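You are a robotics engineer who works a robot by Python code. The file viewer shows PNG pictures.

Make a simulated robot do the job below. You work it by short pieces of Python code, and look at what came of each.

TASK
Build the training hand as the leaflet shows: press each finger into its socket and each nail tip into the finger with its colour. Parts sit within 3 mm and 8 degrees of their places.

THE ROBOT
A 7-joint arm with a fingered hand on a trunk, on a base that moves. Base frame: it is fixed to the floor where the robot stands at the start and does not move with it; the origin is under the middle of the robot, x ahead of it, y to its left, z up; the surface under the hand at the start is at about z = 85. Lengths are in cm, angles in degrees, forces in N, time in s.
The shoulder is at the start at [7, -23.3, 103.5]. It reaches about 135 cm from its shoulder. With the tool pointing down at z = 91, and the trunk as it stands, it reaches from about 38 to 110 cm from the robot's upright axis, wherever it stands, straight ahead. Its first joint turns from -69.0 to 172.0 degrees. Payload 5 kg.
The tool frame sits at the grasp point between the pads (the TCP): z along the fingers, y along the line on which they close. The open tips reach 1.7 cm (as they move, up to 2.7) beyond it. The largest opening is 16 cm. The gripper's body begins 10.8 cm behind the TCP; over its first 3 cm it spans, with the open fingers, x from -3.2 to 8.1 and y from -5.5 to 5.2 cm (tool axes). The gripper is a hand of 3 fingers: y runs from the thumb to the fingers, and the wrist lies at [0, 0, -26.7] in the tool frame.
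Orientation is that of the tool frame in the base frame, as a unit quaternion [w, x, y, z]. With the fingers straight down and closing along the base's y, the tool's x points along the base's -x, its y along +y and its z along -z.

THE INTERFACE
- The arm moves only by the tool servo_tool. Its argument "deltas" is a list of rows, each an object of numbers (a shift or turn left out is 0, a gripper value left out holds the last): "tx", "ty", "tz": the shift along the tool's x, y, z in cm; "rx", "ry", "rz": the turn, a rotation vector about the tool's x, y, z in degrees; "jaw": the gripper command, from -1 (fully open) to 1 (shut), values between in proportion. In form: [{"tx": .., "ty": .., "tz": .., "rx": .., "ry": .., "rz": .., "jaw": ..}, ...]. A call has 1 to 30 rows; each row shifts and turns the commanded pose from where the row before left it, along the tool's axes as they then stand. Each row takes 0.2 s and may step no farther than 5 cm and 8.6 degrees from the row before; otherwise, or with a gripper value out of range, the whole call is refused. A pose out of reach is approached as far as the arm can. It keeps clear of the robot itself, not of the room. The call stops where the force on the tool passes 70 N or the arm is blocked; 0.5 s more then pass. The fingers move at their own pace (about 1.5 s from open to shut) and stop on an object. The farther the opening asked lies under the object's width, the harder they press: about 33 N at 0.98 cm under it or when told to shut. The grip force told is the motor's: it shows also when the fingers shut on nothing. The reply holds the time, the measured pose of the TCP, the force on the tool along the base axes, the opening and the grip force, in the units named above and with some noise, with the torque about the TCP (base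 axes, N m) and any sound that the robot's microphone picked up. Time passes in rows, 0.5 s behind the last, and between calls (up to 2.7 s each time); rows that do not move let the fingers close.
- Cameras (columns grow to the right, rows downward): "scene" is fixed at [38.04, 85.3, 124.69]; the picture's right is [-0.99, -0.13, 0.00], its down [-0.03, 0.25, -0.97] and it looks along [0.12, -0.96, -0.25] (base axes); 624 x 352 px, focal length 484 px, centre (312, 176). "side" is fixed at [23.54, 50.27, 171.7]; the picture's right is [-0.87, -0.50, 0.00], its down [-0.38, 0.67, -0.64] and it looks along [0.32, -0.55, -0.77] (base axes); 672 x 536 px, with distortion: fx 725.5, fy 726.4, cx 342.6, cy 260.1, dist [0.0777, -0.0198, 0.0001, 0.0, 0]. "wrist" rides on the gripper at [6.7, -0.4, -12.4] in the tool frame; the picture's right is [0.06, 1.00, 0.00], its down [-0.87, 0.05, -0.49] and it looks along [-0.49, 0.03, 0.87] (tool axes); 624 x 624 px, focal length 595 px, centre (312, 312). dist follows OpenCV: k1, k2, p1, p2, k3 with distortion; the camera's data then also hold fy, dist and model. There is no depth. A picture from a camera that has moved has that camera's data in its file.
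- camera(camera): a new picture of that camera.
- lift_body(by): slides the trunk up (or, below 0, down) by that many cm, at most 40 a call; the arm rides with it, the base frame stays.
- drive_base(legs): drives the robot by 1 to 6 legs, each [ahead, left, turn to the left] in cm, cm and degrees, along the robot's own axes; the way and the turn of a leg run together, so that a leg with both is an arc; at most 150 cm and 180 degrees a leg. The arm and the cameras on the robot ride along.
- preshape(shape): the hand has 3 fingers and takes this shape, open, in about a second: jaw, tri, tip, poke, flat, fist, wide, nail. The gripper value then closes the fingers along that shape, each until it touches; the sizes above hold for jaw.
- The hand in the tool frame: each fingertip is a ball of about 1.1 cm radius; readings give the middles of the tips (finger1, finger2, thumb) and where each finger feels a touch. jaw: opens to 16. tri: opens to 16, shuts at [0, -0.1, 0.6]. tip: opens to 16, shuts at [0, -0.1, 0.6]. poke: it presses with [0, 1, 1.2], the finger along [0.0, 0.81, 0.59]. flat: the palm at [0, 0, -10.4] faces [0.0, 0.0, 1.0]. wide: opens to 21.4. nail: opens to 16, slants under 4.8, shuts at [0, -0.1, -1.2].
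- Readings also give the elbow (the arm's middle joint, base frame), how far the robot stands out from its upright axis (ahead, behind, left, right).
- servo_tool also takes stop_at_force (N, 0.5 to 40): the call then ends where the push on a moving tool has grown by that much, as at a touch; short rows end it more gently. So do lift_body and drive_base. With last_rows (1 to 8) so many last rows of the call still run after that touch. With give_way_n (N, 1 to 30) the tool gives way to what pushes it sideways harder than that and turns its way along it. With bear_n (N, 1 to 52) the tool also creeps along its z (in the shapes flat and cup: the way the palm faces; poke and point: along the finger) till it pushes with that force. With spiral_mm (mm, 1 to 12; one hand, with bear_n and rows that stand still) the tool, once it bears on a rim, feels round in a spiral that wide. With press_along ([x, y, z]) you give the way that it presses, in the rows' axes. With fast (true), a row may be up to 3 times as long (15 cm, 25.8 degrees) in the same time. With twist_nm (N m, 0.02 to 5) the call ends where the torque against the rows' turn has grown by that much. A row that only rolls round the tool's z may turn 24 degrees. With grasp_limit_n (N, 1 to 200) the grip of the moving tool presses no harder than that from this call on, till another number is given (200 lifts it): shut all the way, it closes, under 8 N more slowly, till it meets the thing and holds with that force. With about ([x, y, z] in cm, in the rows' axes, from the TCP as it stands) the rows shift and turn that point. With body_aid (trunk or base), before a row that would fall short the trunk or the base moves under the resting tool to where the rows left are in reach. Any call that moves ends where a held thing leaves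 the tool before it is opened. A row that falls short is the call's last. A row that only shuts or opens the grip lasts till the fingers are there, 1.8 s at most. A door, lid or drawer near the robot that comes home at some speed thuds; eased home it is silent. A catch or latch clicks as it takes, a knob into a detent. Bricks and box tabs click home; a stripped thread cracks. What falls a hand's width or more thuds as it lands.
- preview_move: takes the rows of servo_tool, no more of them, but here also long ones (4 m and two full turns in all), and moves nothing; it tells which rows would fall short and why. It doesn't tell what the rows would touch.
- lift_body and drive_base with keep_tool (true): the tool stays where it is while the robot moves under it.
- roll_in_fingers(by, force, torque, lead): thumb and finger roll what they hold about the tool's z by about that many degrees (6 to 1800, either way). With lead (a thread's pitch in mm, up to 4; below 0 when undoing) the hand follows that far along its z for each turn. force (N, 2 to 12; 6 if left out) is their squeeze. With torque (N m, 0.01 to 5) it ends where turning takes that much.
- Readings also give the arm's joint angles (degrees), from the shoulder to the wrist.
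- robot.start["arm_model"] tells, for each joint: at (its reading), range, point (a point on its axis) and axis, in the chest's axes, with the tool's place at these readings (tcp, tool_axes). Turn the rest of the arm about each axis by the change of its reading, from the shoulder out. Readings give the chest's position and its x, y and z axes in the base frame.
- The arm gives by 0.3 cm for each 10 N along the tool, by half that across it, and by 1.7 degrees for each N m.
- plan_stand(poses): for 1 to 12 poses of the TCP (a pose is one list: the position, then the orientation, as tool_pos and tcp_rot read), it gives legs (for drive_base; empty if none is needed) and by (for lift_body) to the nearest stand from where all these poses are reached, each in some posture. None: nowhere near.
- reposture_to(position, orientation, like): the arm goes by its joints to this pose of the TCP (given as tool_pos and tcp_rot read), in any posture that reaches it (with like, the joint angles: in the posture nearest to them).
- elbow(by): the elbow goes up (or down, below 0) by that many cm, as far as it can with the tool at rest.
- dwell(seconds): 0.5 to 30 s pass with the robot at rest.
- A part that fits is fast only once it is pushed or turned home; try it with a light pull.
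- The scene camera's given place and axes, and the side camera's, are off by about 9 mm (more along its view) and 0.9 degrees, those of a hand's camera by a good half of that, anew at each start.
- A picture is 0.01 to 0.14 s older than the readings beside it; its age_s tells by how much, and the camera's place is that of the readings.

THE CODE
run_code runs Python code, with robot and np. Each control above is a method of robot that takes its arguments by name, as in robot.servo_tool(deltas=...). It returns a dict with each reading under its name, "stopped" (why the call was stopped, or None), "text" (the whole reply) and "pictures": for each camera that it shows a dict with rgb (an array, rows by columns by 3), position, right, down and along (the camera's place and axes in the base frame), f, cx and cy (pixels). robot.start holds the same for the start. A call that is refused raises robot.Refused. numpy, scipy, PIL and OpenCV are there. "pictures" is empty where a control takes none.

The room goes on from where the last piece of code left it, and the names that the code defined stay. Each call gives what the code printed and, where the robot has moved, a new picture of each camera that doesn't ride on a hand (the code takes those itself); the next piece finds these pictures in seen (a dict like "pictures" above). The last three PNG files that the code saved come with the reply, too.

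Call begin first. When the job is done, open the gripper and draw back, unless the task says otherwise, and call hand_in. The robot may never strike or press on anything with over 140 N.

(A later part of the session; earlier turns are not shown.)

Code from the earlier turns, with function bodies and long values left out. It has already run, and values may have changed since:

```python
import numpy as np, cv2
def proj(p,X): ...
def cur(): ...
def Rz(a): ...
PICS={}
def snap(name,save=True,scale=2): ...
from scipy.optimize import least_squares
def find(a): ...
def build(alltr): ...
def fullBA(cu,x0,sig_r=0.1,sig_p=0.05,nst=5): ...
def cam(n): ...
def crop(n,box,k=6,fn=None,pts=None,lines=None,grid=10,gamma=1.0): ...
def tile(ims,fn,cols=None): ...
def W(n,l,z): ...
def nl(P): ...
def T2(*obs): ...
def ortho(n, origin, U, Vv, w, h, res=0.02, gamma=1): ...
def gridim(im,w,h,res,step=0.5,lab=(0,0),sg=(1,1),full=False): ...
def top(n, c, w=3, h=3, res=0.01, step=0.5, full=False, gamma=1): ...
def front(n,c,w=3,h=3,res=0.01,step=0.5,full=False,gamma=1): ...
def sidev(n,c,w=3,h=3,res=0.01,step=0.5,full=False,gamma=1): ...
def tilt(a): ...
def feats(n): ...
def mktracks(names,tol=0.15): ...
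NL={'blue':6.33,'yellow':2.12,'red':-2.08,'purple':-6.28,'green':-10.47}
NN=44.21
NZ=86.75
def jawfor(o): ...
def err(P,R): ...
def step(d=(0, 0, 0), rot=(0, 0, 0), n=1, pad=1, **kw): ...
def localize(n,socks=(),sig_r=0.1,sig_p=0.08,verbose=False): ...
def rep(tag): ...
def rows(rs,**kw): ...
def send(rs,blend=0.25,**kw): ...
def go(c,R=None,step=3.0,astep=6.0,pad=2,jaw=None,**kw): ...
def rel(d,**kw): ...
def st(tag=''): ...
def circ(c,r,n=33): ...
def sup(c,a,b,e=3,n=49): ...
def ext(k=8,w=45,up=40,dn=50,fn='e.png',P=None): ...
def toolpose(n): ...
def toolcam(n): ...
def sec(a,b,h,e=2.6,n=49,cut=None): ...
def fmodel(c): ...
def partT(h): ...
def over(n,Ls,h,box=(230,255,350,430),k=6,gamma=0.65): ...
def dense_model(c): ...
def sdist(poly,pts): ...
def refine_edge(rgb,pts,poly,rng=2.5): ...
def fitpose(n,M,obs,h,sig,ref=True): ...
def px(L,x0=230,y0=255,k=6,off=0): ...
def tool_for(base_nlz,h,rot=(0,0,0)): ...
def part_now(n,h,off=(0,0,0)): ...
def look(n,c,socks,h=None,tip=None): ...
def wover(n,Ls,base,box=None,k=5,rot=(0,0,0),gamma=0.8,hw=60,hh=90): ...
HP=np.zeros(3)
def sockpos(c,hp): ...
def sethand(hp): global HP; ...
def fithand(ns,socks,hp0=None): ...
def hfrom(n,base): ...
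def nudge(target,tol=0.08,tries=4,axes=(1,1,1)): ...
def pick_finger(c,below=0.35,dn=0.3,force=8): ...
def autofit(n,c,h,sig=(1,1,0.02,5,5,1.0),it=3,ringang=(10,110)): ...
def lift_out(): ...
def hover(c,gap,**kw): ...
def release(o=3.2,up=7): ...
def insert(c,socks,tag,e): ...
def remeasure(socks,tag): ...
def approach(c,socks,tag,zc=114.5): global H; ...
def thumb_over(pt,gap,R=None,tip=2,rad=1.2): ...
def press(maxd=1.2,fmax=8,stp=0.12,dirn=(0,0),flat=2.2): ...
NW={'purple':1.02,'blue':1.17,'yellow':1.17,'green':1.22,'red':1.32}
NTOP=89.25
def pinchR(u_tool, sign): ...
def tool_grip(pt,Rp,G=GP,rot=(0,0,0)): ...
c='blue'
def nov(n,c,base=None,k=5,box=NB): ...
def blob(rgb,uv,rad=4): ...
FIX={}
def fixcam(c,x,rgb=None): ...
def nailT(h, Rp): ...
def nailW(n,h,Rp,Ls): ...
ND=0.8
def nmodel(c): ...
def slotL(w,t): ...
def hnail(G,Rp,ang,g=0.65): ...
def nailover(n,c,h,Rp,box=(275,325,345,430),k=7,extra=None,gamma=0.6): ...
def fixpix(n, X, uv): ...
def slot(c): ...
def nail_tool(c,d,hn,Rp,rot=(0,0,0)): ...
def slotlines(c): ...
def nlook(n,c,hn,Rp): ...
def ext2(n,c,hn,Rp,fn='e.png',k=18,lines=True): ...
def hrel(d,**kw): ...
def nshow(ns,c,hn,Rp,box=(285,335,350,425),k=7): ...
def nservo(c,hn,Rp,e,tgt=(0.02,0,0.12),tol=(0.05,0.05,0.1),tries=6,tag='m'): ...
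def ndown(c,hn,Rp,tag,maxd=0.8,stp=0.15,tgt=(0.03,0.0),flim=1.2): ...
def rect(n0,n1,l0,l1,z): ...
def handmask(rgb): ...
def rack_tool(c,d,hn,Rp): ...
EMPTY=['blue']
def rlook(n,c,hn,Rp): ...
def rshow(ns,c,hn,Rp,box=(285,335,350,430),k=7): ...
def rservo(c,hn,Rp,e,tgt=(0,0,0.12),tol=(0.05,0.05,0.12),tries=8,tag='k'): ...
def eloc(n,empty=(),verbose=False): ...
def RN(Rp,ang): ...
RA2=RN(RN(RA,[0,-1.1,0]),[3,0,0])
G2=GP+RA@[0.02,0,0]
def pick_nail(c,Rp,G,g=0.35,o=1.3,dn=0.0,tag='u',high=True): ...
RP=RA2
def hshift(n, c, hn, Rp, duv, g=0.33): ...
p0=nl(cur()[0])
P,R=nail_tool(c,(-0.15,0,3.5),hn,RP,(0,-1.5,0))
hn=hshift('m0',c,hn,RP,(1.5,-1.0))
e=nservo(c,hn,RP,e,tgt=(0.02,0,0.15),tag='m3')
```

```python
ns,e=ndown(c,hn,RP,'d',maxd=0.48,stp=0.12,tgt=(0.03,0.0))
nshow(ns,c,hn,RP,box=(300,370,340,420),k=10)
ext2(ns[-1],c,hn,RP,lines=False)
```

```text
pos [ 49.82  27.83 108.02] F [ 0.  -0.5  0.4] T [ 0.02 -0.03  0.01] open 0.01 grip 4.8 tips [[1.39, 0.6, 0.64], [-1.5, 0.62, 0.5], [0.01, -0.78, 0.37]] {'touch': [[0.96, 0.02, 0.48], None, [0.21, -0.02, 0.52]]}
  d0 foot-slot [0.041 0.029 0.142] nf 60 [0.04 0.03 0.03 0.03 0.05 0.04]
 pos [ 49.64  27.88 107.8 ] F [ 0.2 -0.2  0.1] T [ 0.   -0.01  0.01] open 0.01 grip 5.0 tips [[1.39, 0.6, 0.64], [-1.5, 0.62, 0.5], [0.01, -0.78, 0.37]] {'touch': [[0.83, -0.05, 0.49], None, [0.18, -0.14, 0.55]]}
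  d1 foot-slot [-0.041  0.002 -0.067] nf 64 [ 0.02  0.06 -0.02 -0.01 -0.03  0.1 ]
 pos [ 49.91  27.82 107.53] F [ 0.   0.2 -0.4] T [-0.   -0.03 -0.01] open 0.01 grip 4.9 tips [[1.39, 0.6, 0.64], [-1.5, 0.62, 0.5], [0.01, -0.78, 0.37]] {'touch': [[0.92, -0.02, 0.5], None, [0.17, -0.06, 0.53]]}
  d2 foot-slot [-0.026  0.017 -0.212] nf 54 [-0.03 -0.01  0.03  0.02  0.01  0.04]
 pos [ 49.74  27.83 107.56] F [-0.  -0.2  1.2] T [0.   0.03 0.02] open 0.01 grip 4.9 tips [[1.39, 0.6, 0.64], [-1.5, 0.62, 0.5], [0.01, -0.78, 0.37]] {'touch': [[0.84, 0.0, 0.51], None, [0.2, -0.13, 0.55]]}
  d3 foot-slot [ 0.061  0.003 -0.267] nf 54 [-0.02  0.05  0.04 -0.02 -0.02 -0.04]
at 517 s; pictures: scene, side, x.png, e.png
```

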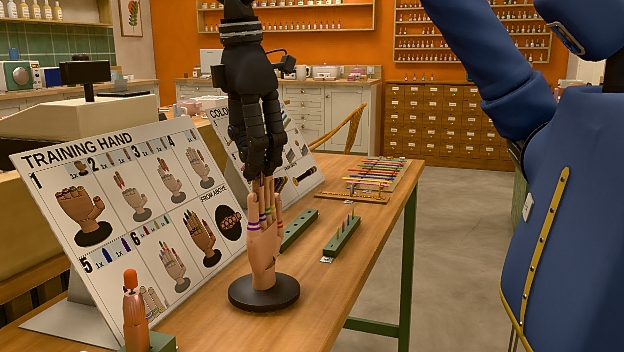

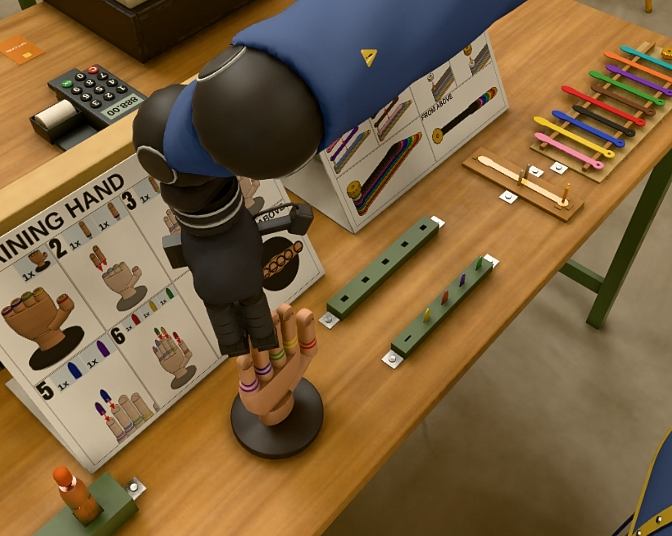

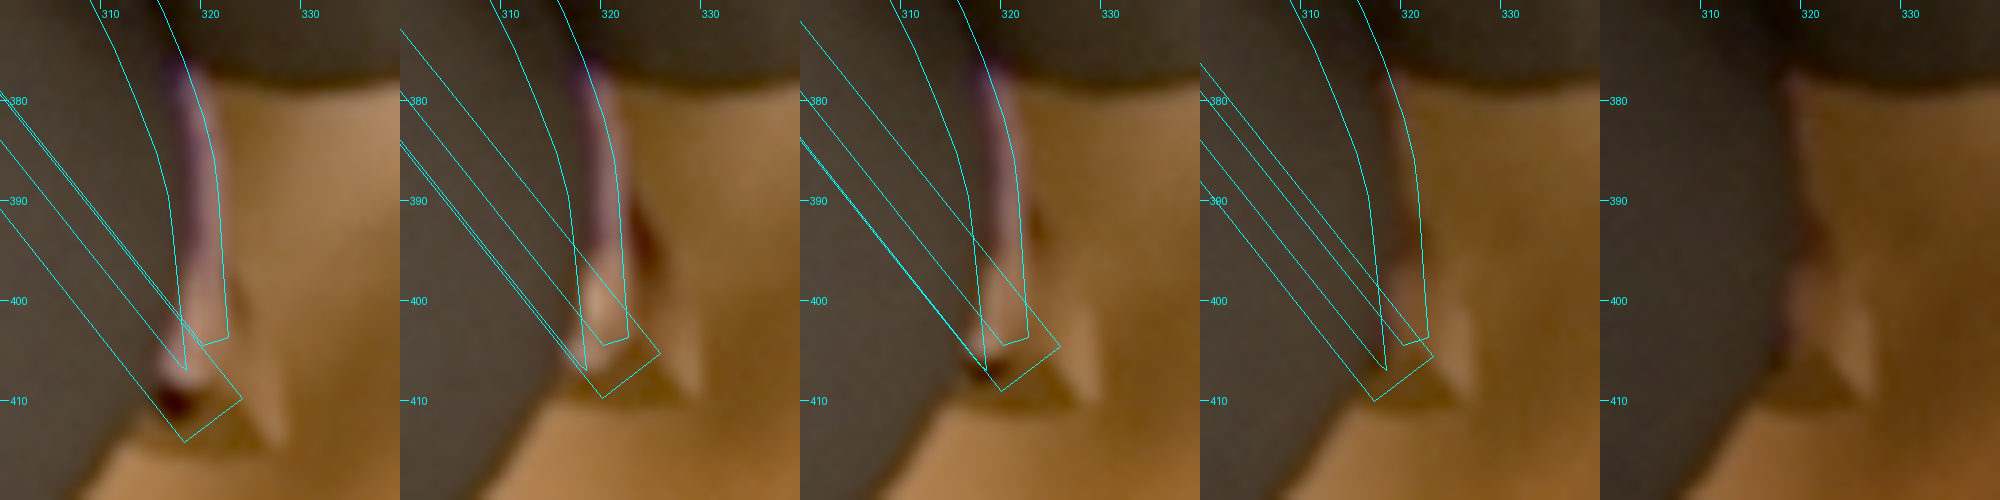

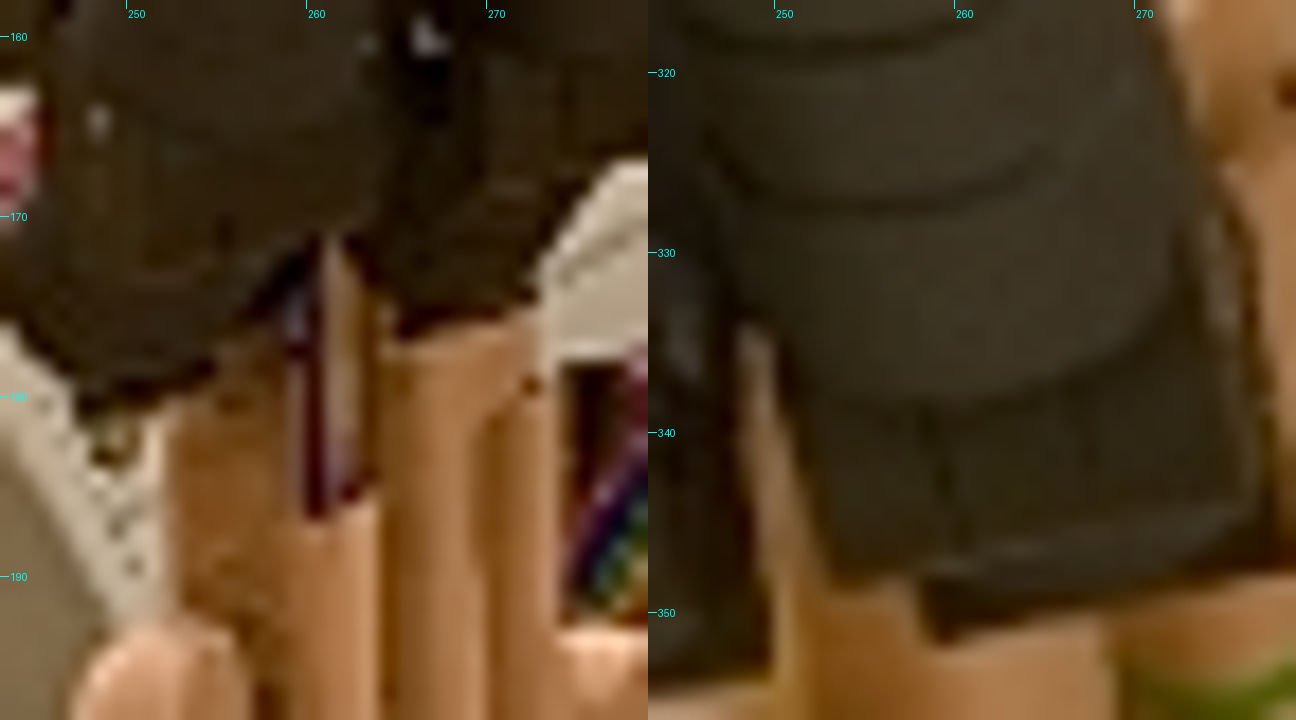

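```python
hrel((-0.03,0,-0.08),pad=5); st(); e=nlook('d4',c,hn,RP)
nshow(['d2','d3','d4'],c,hn,RP,box=(280,335,350,425),k=7)
ext2('d4',c,hn,RP,lines=False)
```

```text
pos [ 49.75  27.92 107.47] F [ 0.5 -0.4  1.9] T [-0.05 -0.03  0.  ] open 0.01 grip 4.7 tips [[1.39, 0.6, 0.64], [-1.57, 0.52, 0.62], [0.01, -0.78, 0.37]] {'touch': [[0.91, -0.05, 0.49], None, [0.14, -0.35, 0.93]]}
  d4 foot-slot [-0.002  0.012 -0.328] nf 63 [-0.02 -0.02  0.05 -0.04 -0.04  0.15]
at 518 s; pictures: scene, side, x.png, e.png
```

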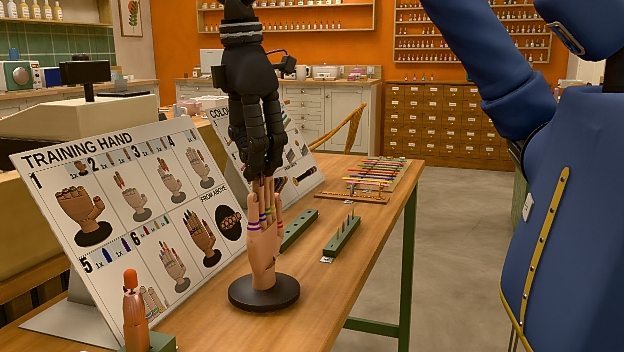

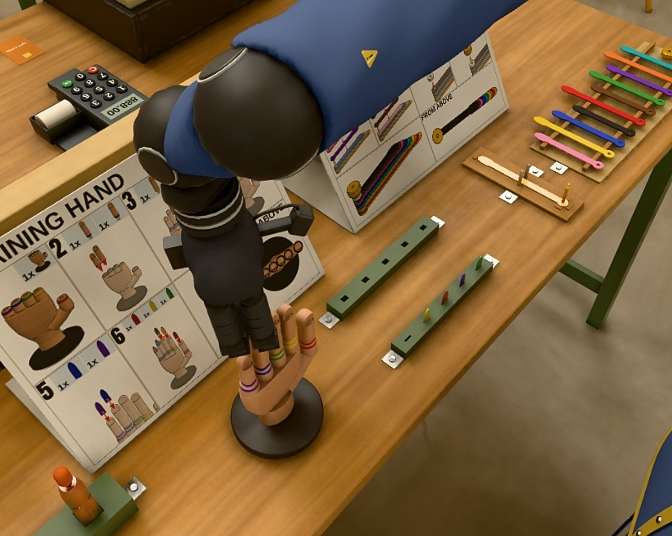

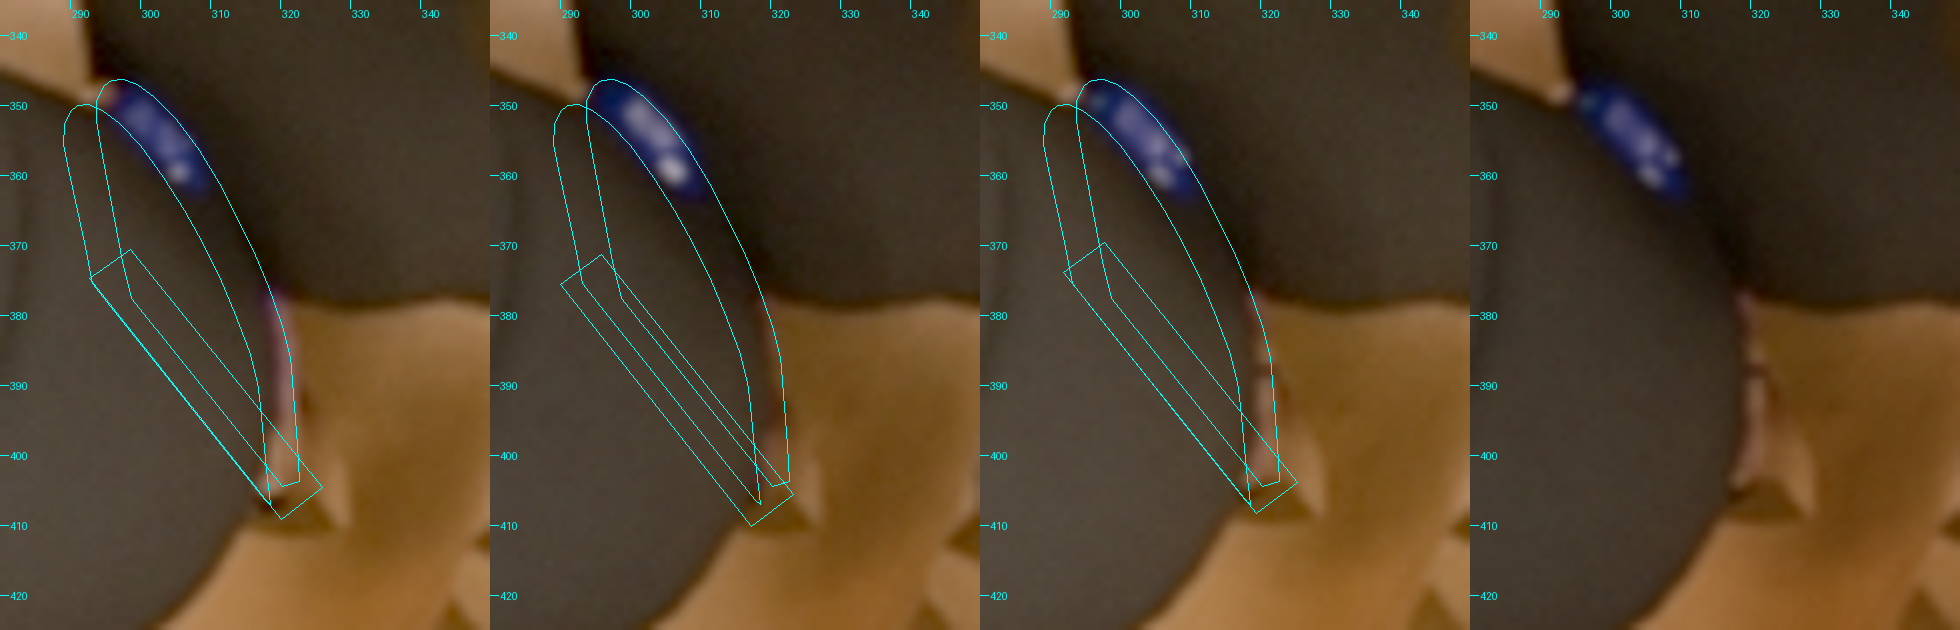

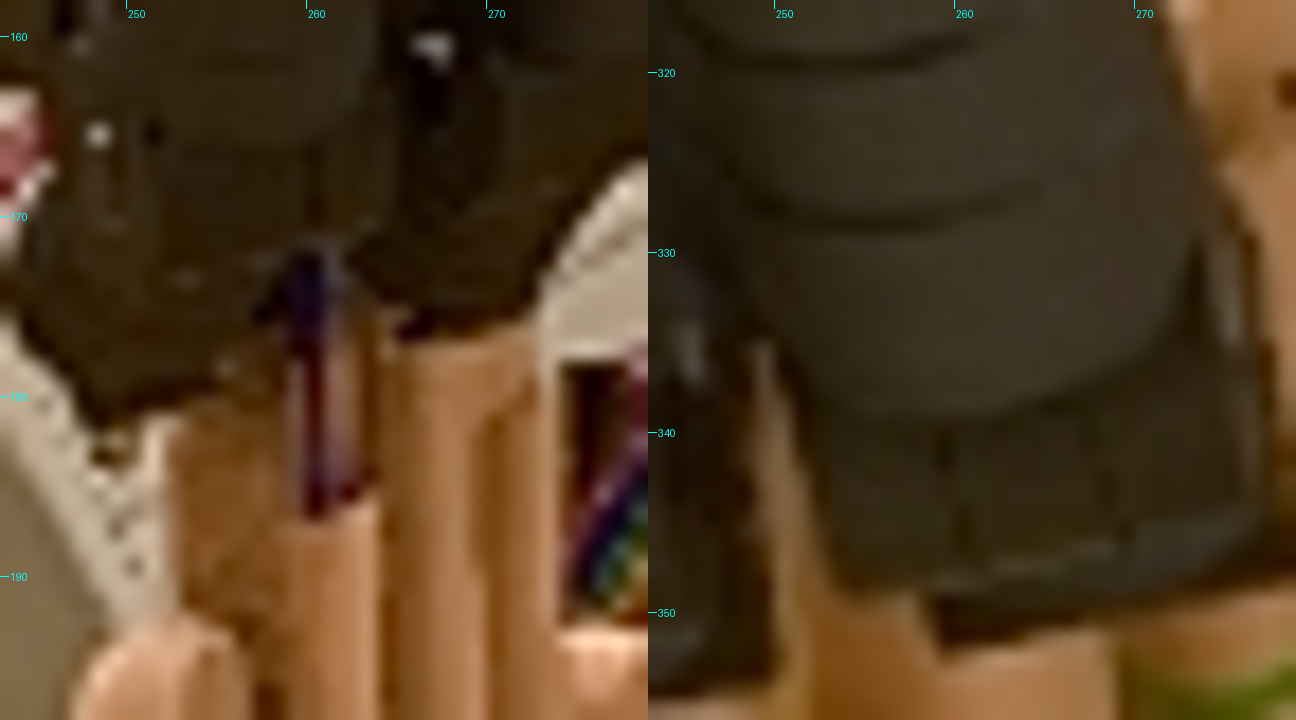

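```python
send([{'jaw':jawfor(0.4)},{},{},{}]); st(); e=nlook('d5',c,hn,RP)
nshow(['d4','d5'],c,hn,RP,box=(275,330,355,430),k=7)
ext2('d5',c,hn,RP,lines=False)
```

```text
pos [ 49.74  27.93 107.42] F [ 0.3 -0.3  0.5] T [ 0.01  0.02 -0.06] open 0.42 grip 0.0 tips [[1.5, 1.12, 0.59], [-1.52, 1.16, 0.63], [0.0, -1.37, 0.38]] {}
  d5 foot-slot [-0.017  0.025 -0.393] nf 64 [-0.02  0.01  0.03 -0.05 -0.02  0.13]
at 520 s; pictures: scene, side, x.png, e.png
```

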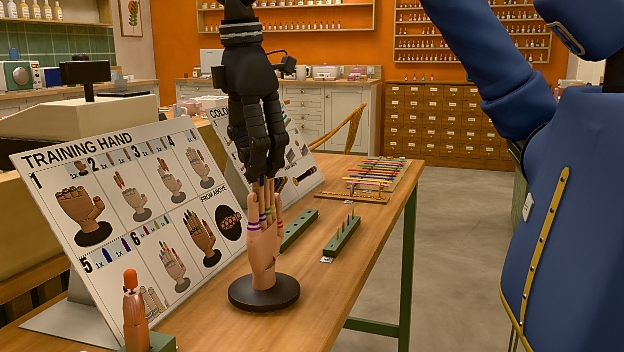

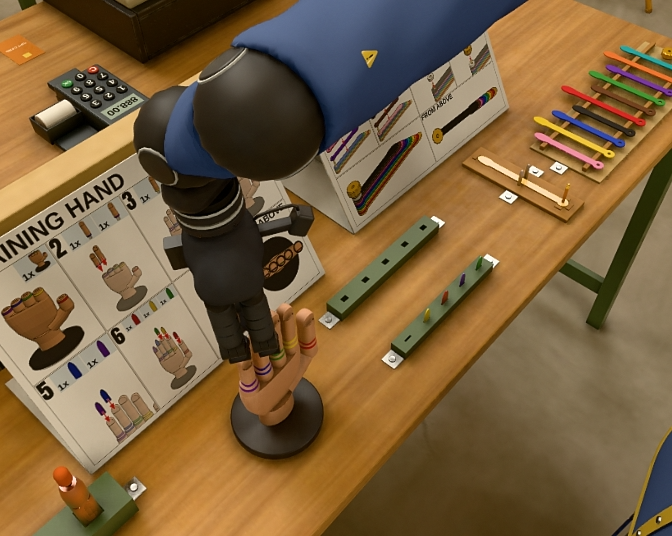

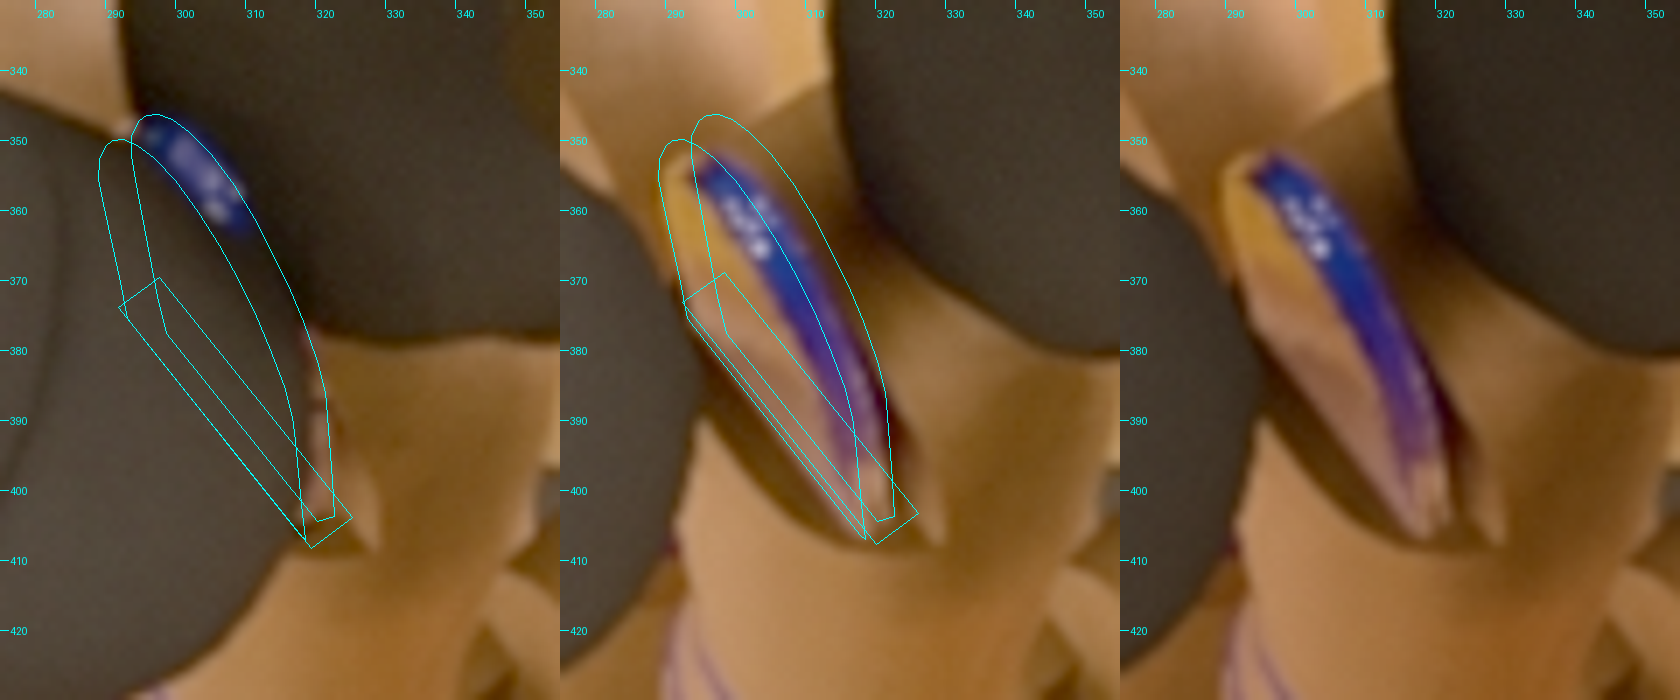

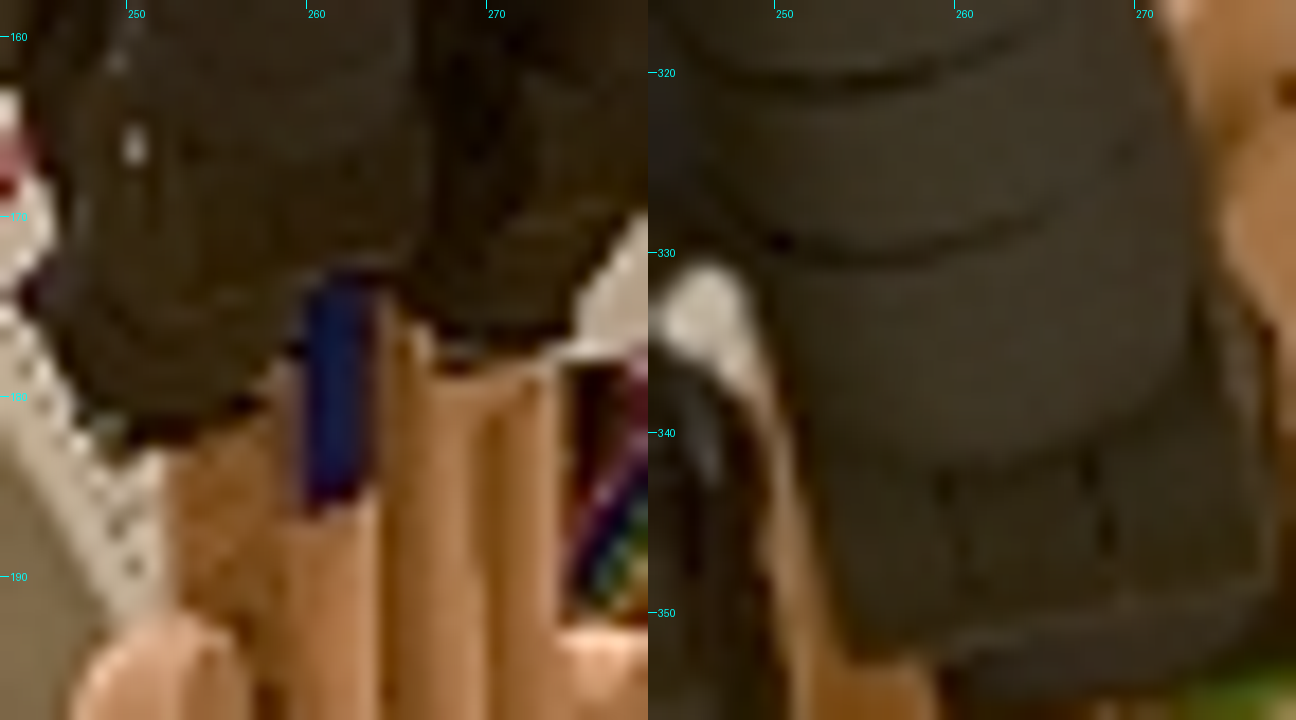

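```python
rel((0,0,2.2),step=0.4,stop_at_force=3); rel((0,0,1.5),step=0.8,pad=3); st()
snap('w0',False); print(localize('w0'))
def seatlines(c,dz=0.0):
    return [np.array([W(*(slot(c)+Rz(HP[2])@(p+[0,0,dz]))) for p in l]) for l in nmodel(c)]
def seatshow(n,c,fn='x.png',dzs=(0,)):
    u,v=proj(cam(n),W(*(slot(c)+[0,0,1.2]))); box=(u-40,v-50,u+40,v+45)
    ims=[crop(n,box,6,lines=sum([seatlines(c,d) for d in dzs],[]),gamma=0.8),crop(n,box,6,gamma=0.8)]
    for cn in ['scene','side']:
        p=fixcam(cn,FIX[cn],robot.camera(camera=cn)['pictures'][cn]['rgb']); PICS[cn]=p
        u,v=proj(p,W(*slot(c))); box=(u-16,v-28,u+16,v+10)
        ims+= [crop(p,box,15,gamma=0.8,lines=sum([seatlines(c,d) for d in dzs],[])),crop(p,box,15,gamma=0.8)]
    tile([ims[i] for i in (0,2,4,1,3,5)],fn,3)
seatshow('w0',c)
```

```text
pos [ 49.71  28.01 111.24] F [-0.3 -0.4  0.4] T [0. 0. 0.] open 0.42 grip 0.1 tips [[1.5, 1.12, 0.59], [-1.52, 1.16, 0.63], [0.0, -1.37, 0.38]] {}
(array([ 54.40449026,  16.95393085, 111.20131423]), 62)
at 522 s; pictures: scene, side, x.png
```

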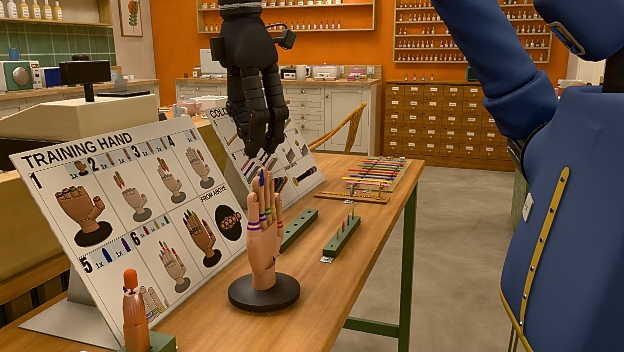

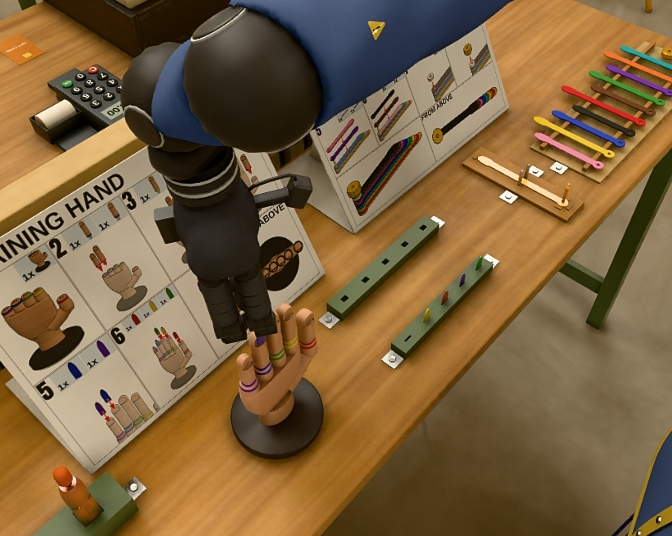

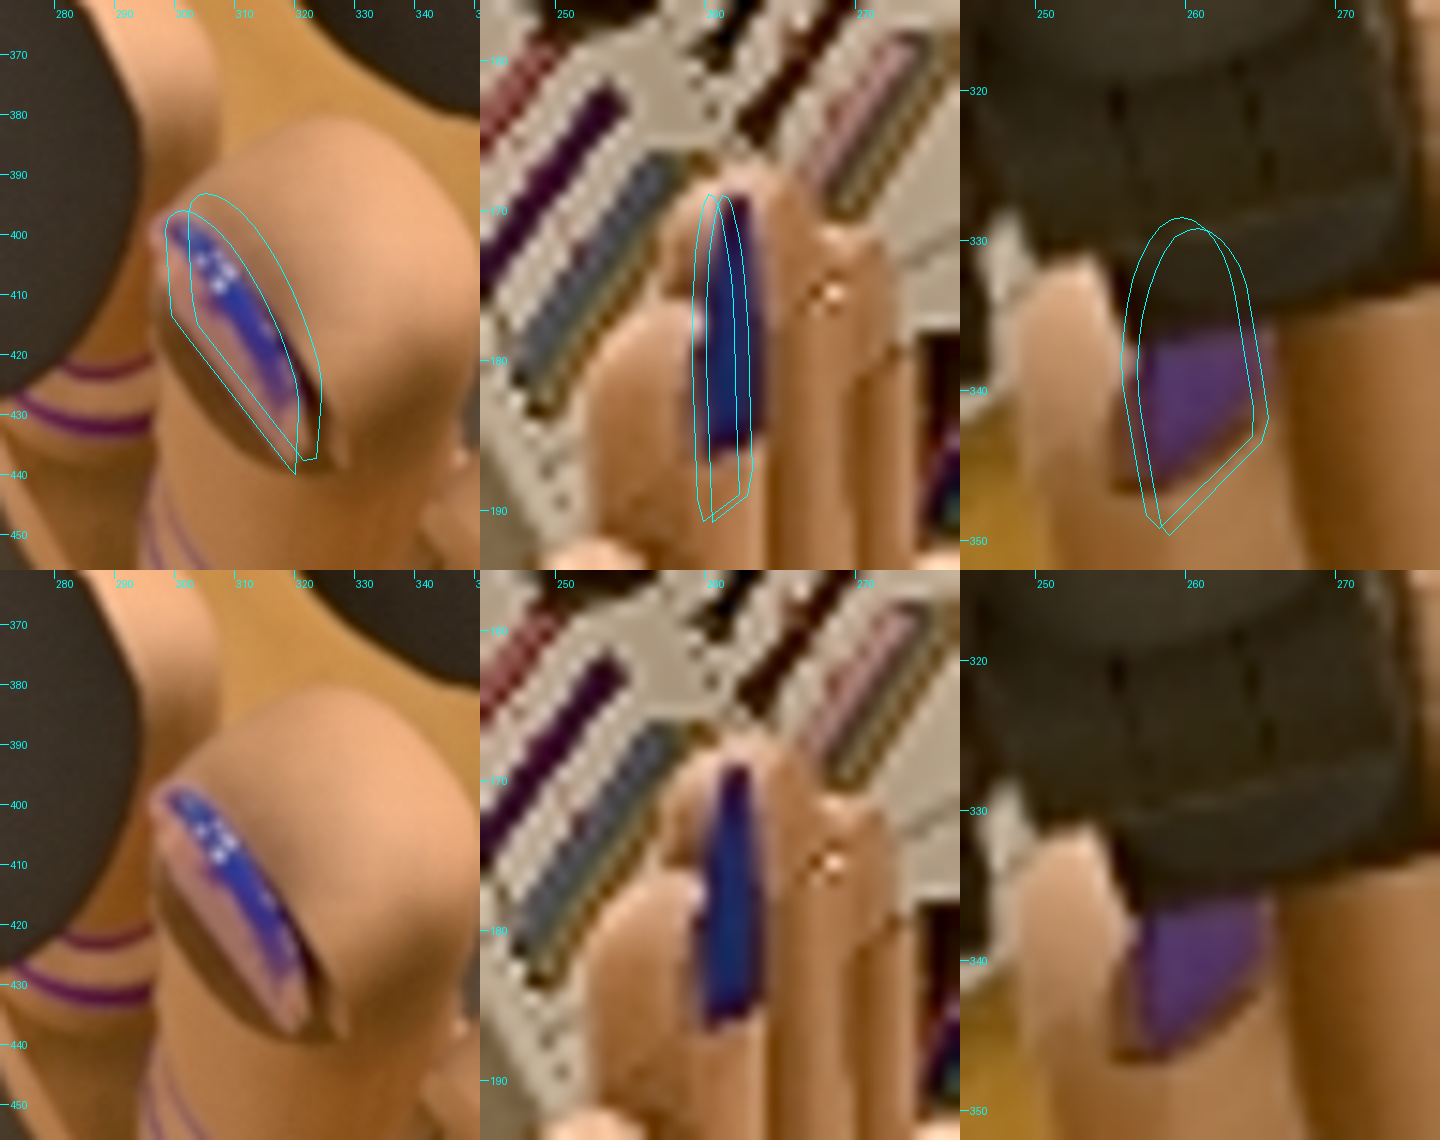

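```python
rel((0,0,1.5),step=1.0); send([{'jaw':jawfor(5.0)},{},{},{}]); st()
top=slot(c)+Rz(HP[2])@[-0.1,0,2.5]
P,R=thumb_over(top,2.5); print(P, nl(R[:,1]))
go([P[0],P[1],max(P[2],nl(cur()[0])[2])],R,step=1.5); 
P,R=thumb_over(top,0.6); go(P,R,step=0.5,stop_at_force=3); nudge(P,0.08,3); st()
snap('w1',False); print(localize('w1')); print(nl(toolpose('w1')[0])-P)
seatshow('w1',c)
```

```text
pos [ 49.69  27.85 112.81] F [ 0.  -0.1  0.1] T [-0.03 -0.01 -0.01] open 5.11 grip 0.1 tips [[1.47, 3.56, 0.58], [-1.49, 3.48, 0.6], [-0.03, -3.72, 0.47]] {}
[ 45.51713476  27.21112325 111.21982451] [-1.00000000e+00  1.79148074e-17  0.00000000e+00]
 pos [ 45.48  27.34 109.29] F [-0.  -0.4 -0.2] T [0.   0.03 0.  ] open 5.11 grip 0.0 tips [[1.47, 3.56, 0.58], [-1.49, 3.48, 0.6], [-0.03, -3.72, 0.47]] {}
(array([ 50.17100027,  17.23438776, 109.26868019]), 40)
[-0.07814909  0.14988589 -0.00377562]
at 531 s; pictures: scene, side, x.png
```

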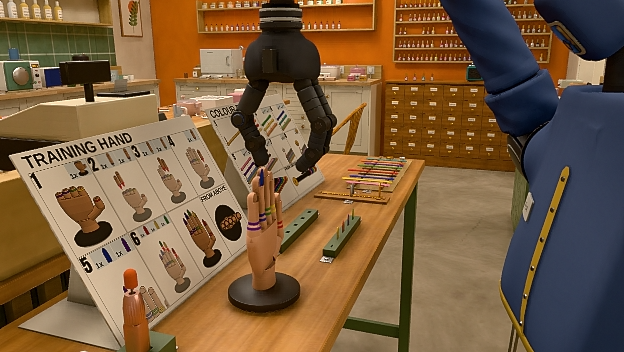

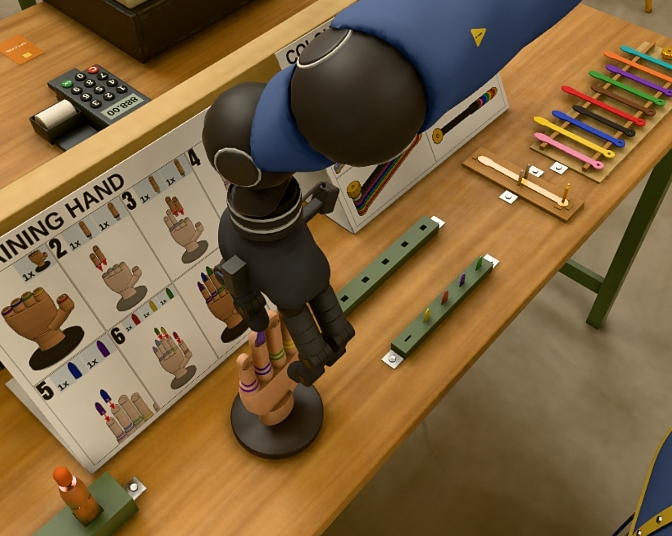

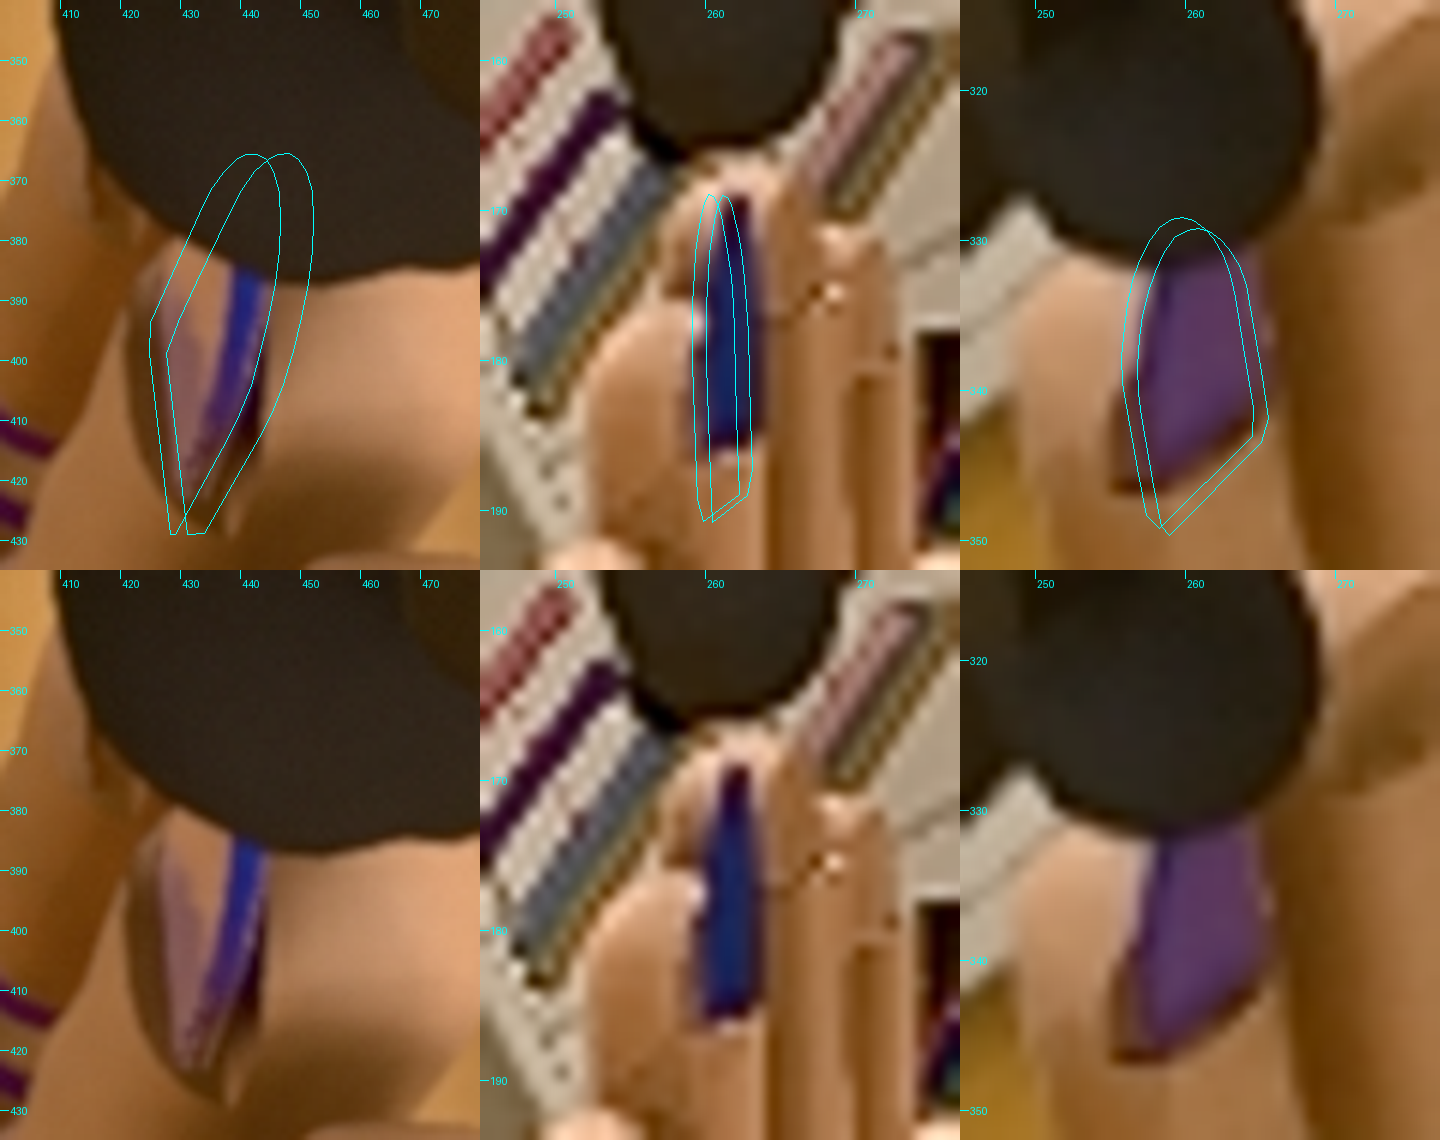

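```python
hrel((-0.2,-0.12,-0.25),pad=3); st()
print(press(maxd=1.1,fmax=8))
snap('w2',False); print(localize('w2')); seatshow('w2',c)
```

```text
pos [ 45.42  27.09 109.18] F [0.1 0.1 0.2] T [-0.03 -0.03  0.03] open 5.11 grip 0.0 tips [[1.47, 3.56, 0.58], [-1.49, 3.48, 0.6], [-0.03, -3.72, 0.47]] {}
 pos [ 45.36  27.14 109.01] F [-0.   0.4  0. ] T [-0.05  0.02  0.01] open 5.11 grip 0.0 tips [[1.47, 3.56, 0.58], [-1.49, 3.48, 0.6], [-0.03, -3.72, 0.47]] {}
 pos [ 45.33  27.11 108.78] F [ 0.  -0.3  0.3] T [ 0.03  0.02 -0.03] open 5.11 grip 0.1 tips [[1.47, 3.56, 0.58], [-1.49, 3.48, 0.6], [-0.03, -3.72, 0.47]] {}
SOUND snap
 pos [ 45.34  27.08 108.76] F [0.5 0.3 2.8] T [-0.01 -0.16 -0.02] open 4.99 grip 0.1 tips [[1.47, 3.56, 0.58], [-1.49, 3.48, 0.6], [-0.03, -3.72, 0.47]] {'touch': [None, None, [0.03, -3.71, 1.65]], 'heard': 'snap'}
True
(array([ 50.01724437,  17.06480552, 108.86036689]), 39)
at 535 s; pictures: scene, side, x.png
```

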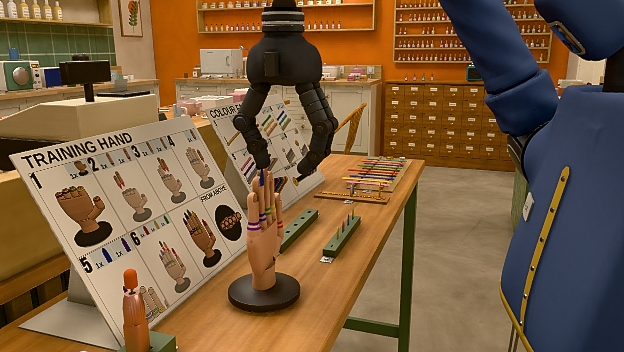

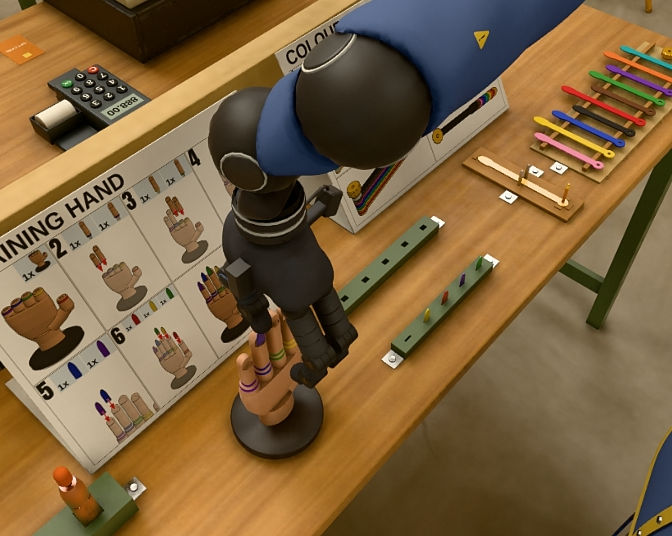

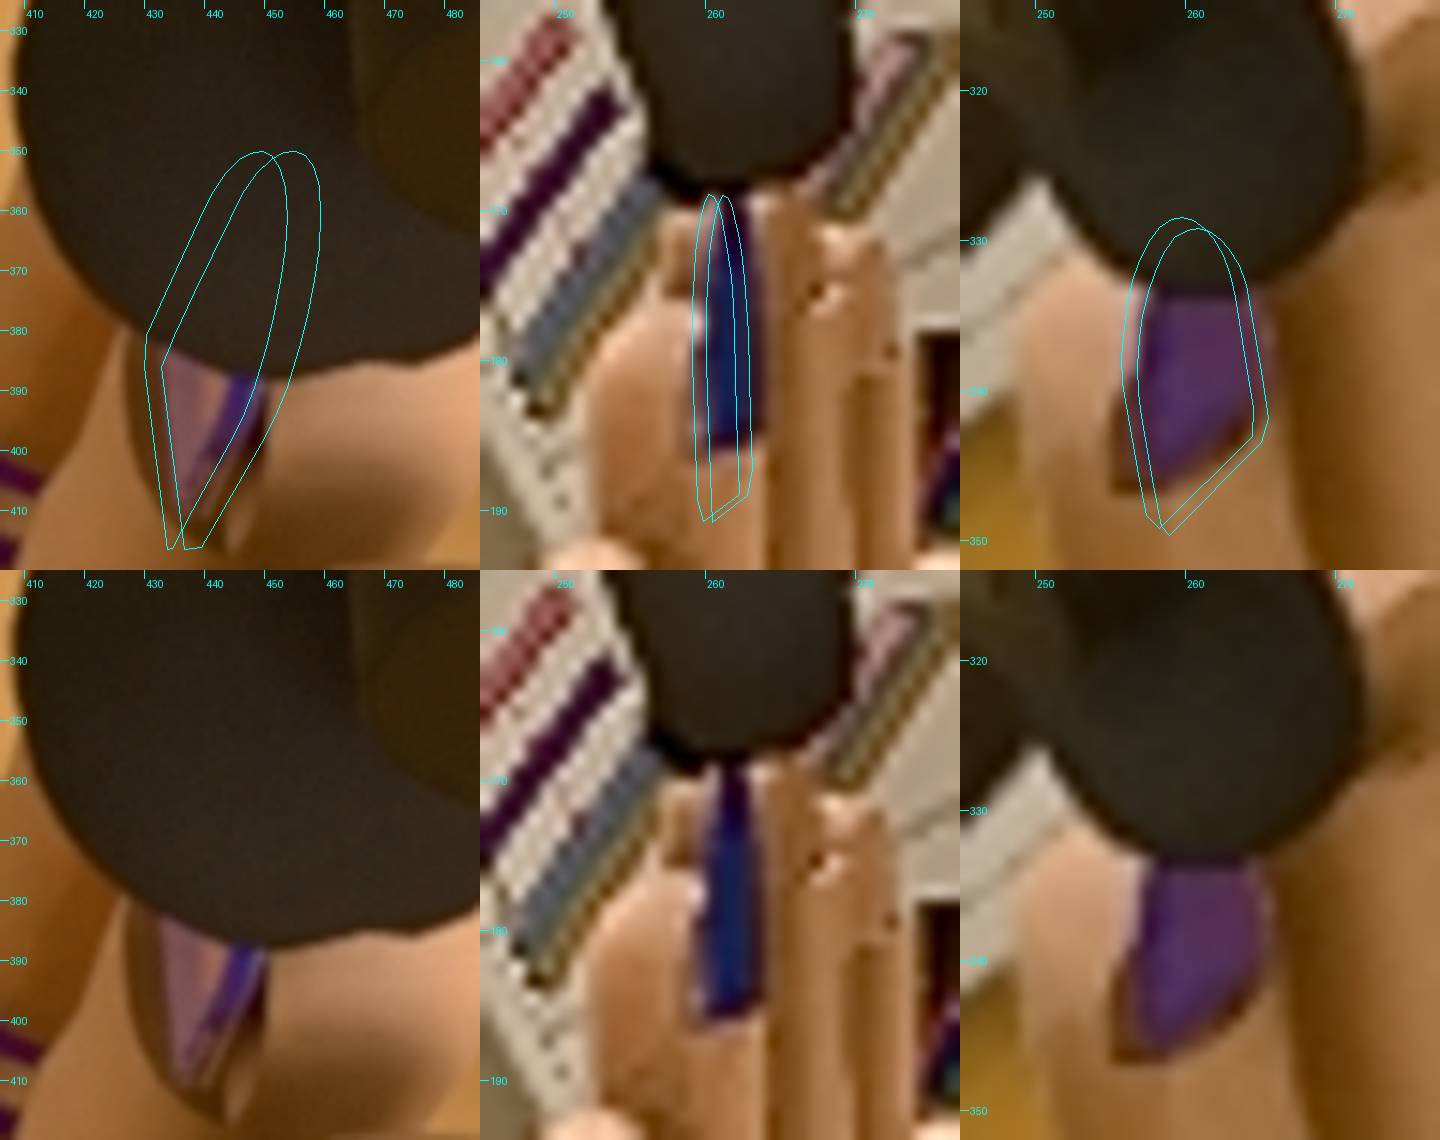

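```python
rel((0,0,1.5),step=0.5,pad=2); rel((0,0,3),step=1.5,pad=2); st()
snap('w3',False); print(localize('w3')); seatshow('w3',c,'s.png')
c='purple'
P,R=tool_grip((NN,NL[c],NTOP-0.33),RA2,G2)
go([44,12,113],step=3,jaw=jawfor(0.45))
go([P[0],P[1],103],R,step=3); go(P+[0,0,4],R,step=2); st()
snap('u2',False); eloc('u2',EMPTY,True); print(nl(toolpose('u2')[0])-P)
def racklines(k): return [np.array([W(NN+p[0],NL[k]+p[1],NZ+p[2]) for p in l]) for l in nmodel(k)]
crop('u2',(150,230,480,560),4,lines=racklines('purple')+racklines('red'),gamma=0.8,fn='x.png',grid=20)
```

```text
pos [ 45.49  27.07 113.26] F [ 0.1 -0.1  0.2] T [ 0.02  0.04 -0.02] open 4.94 grip 0.1 tips [[1.47, 3.56, 0.58], [-1.49, 3.48, 0.6], [-0.03, -3.72, 0.47]] {}
(array([ 50.05566865,  16.98442291, 113.2653185 ]), 37)
 pos [45.06 -5.65 93.1 ] F [ 0.2 -0.1 -0.1] T [ 0.01  0.   -0.01] open 0.47 grip 0.0 tips [[1.51, 1.28, 0.67], [-1.47, 1.29, 0.65], [0.05, -1.36, 0.47]] {}
eloc u2 147 [ 0.063  0.036 -0.025  0.032  0.033]
[0.21897006 0.05172119 3.7233289 ]
at 543 s; pictures: scene, side, s.png, x.png
```

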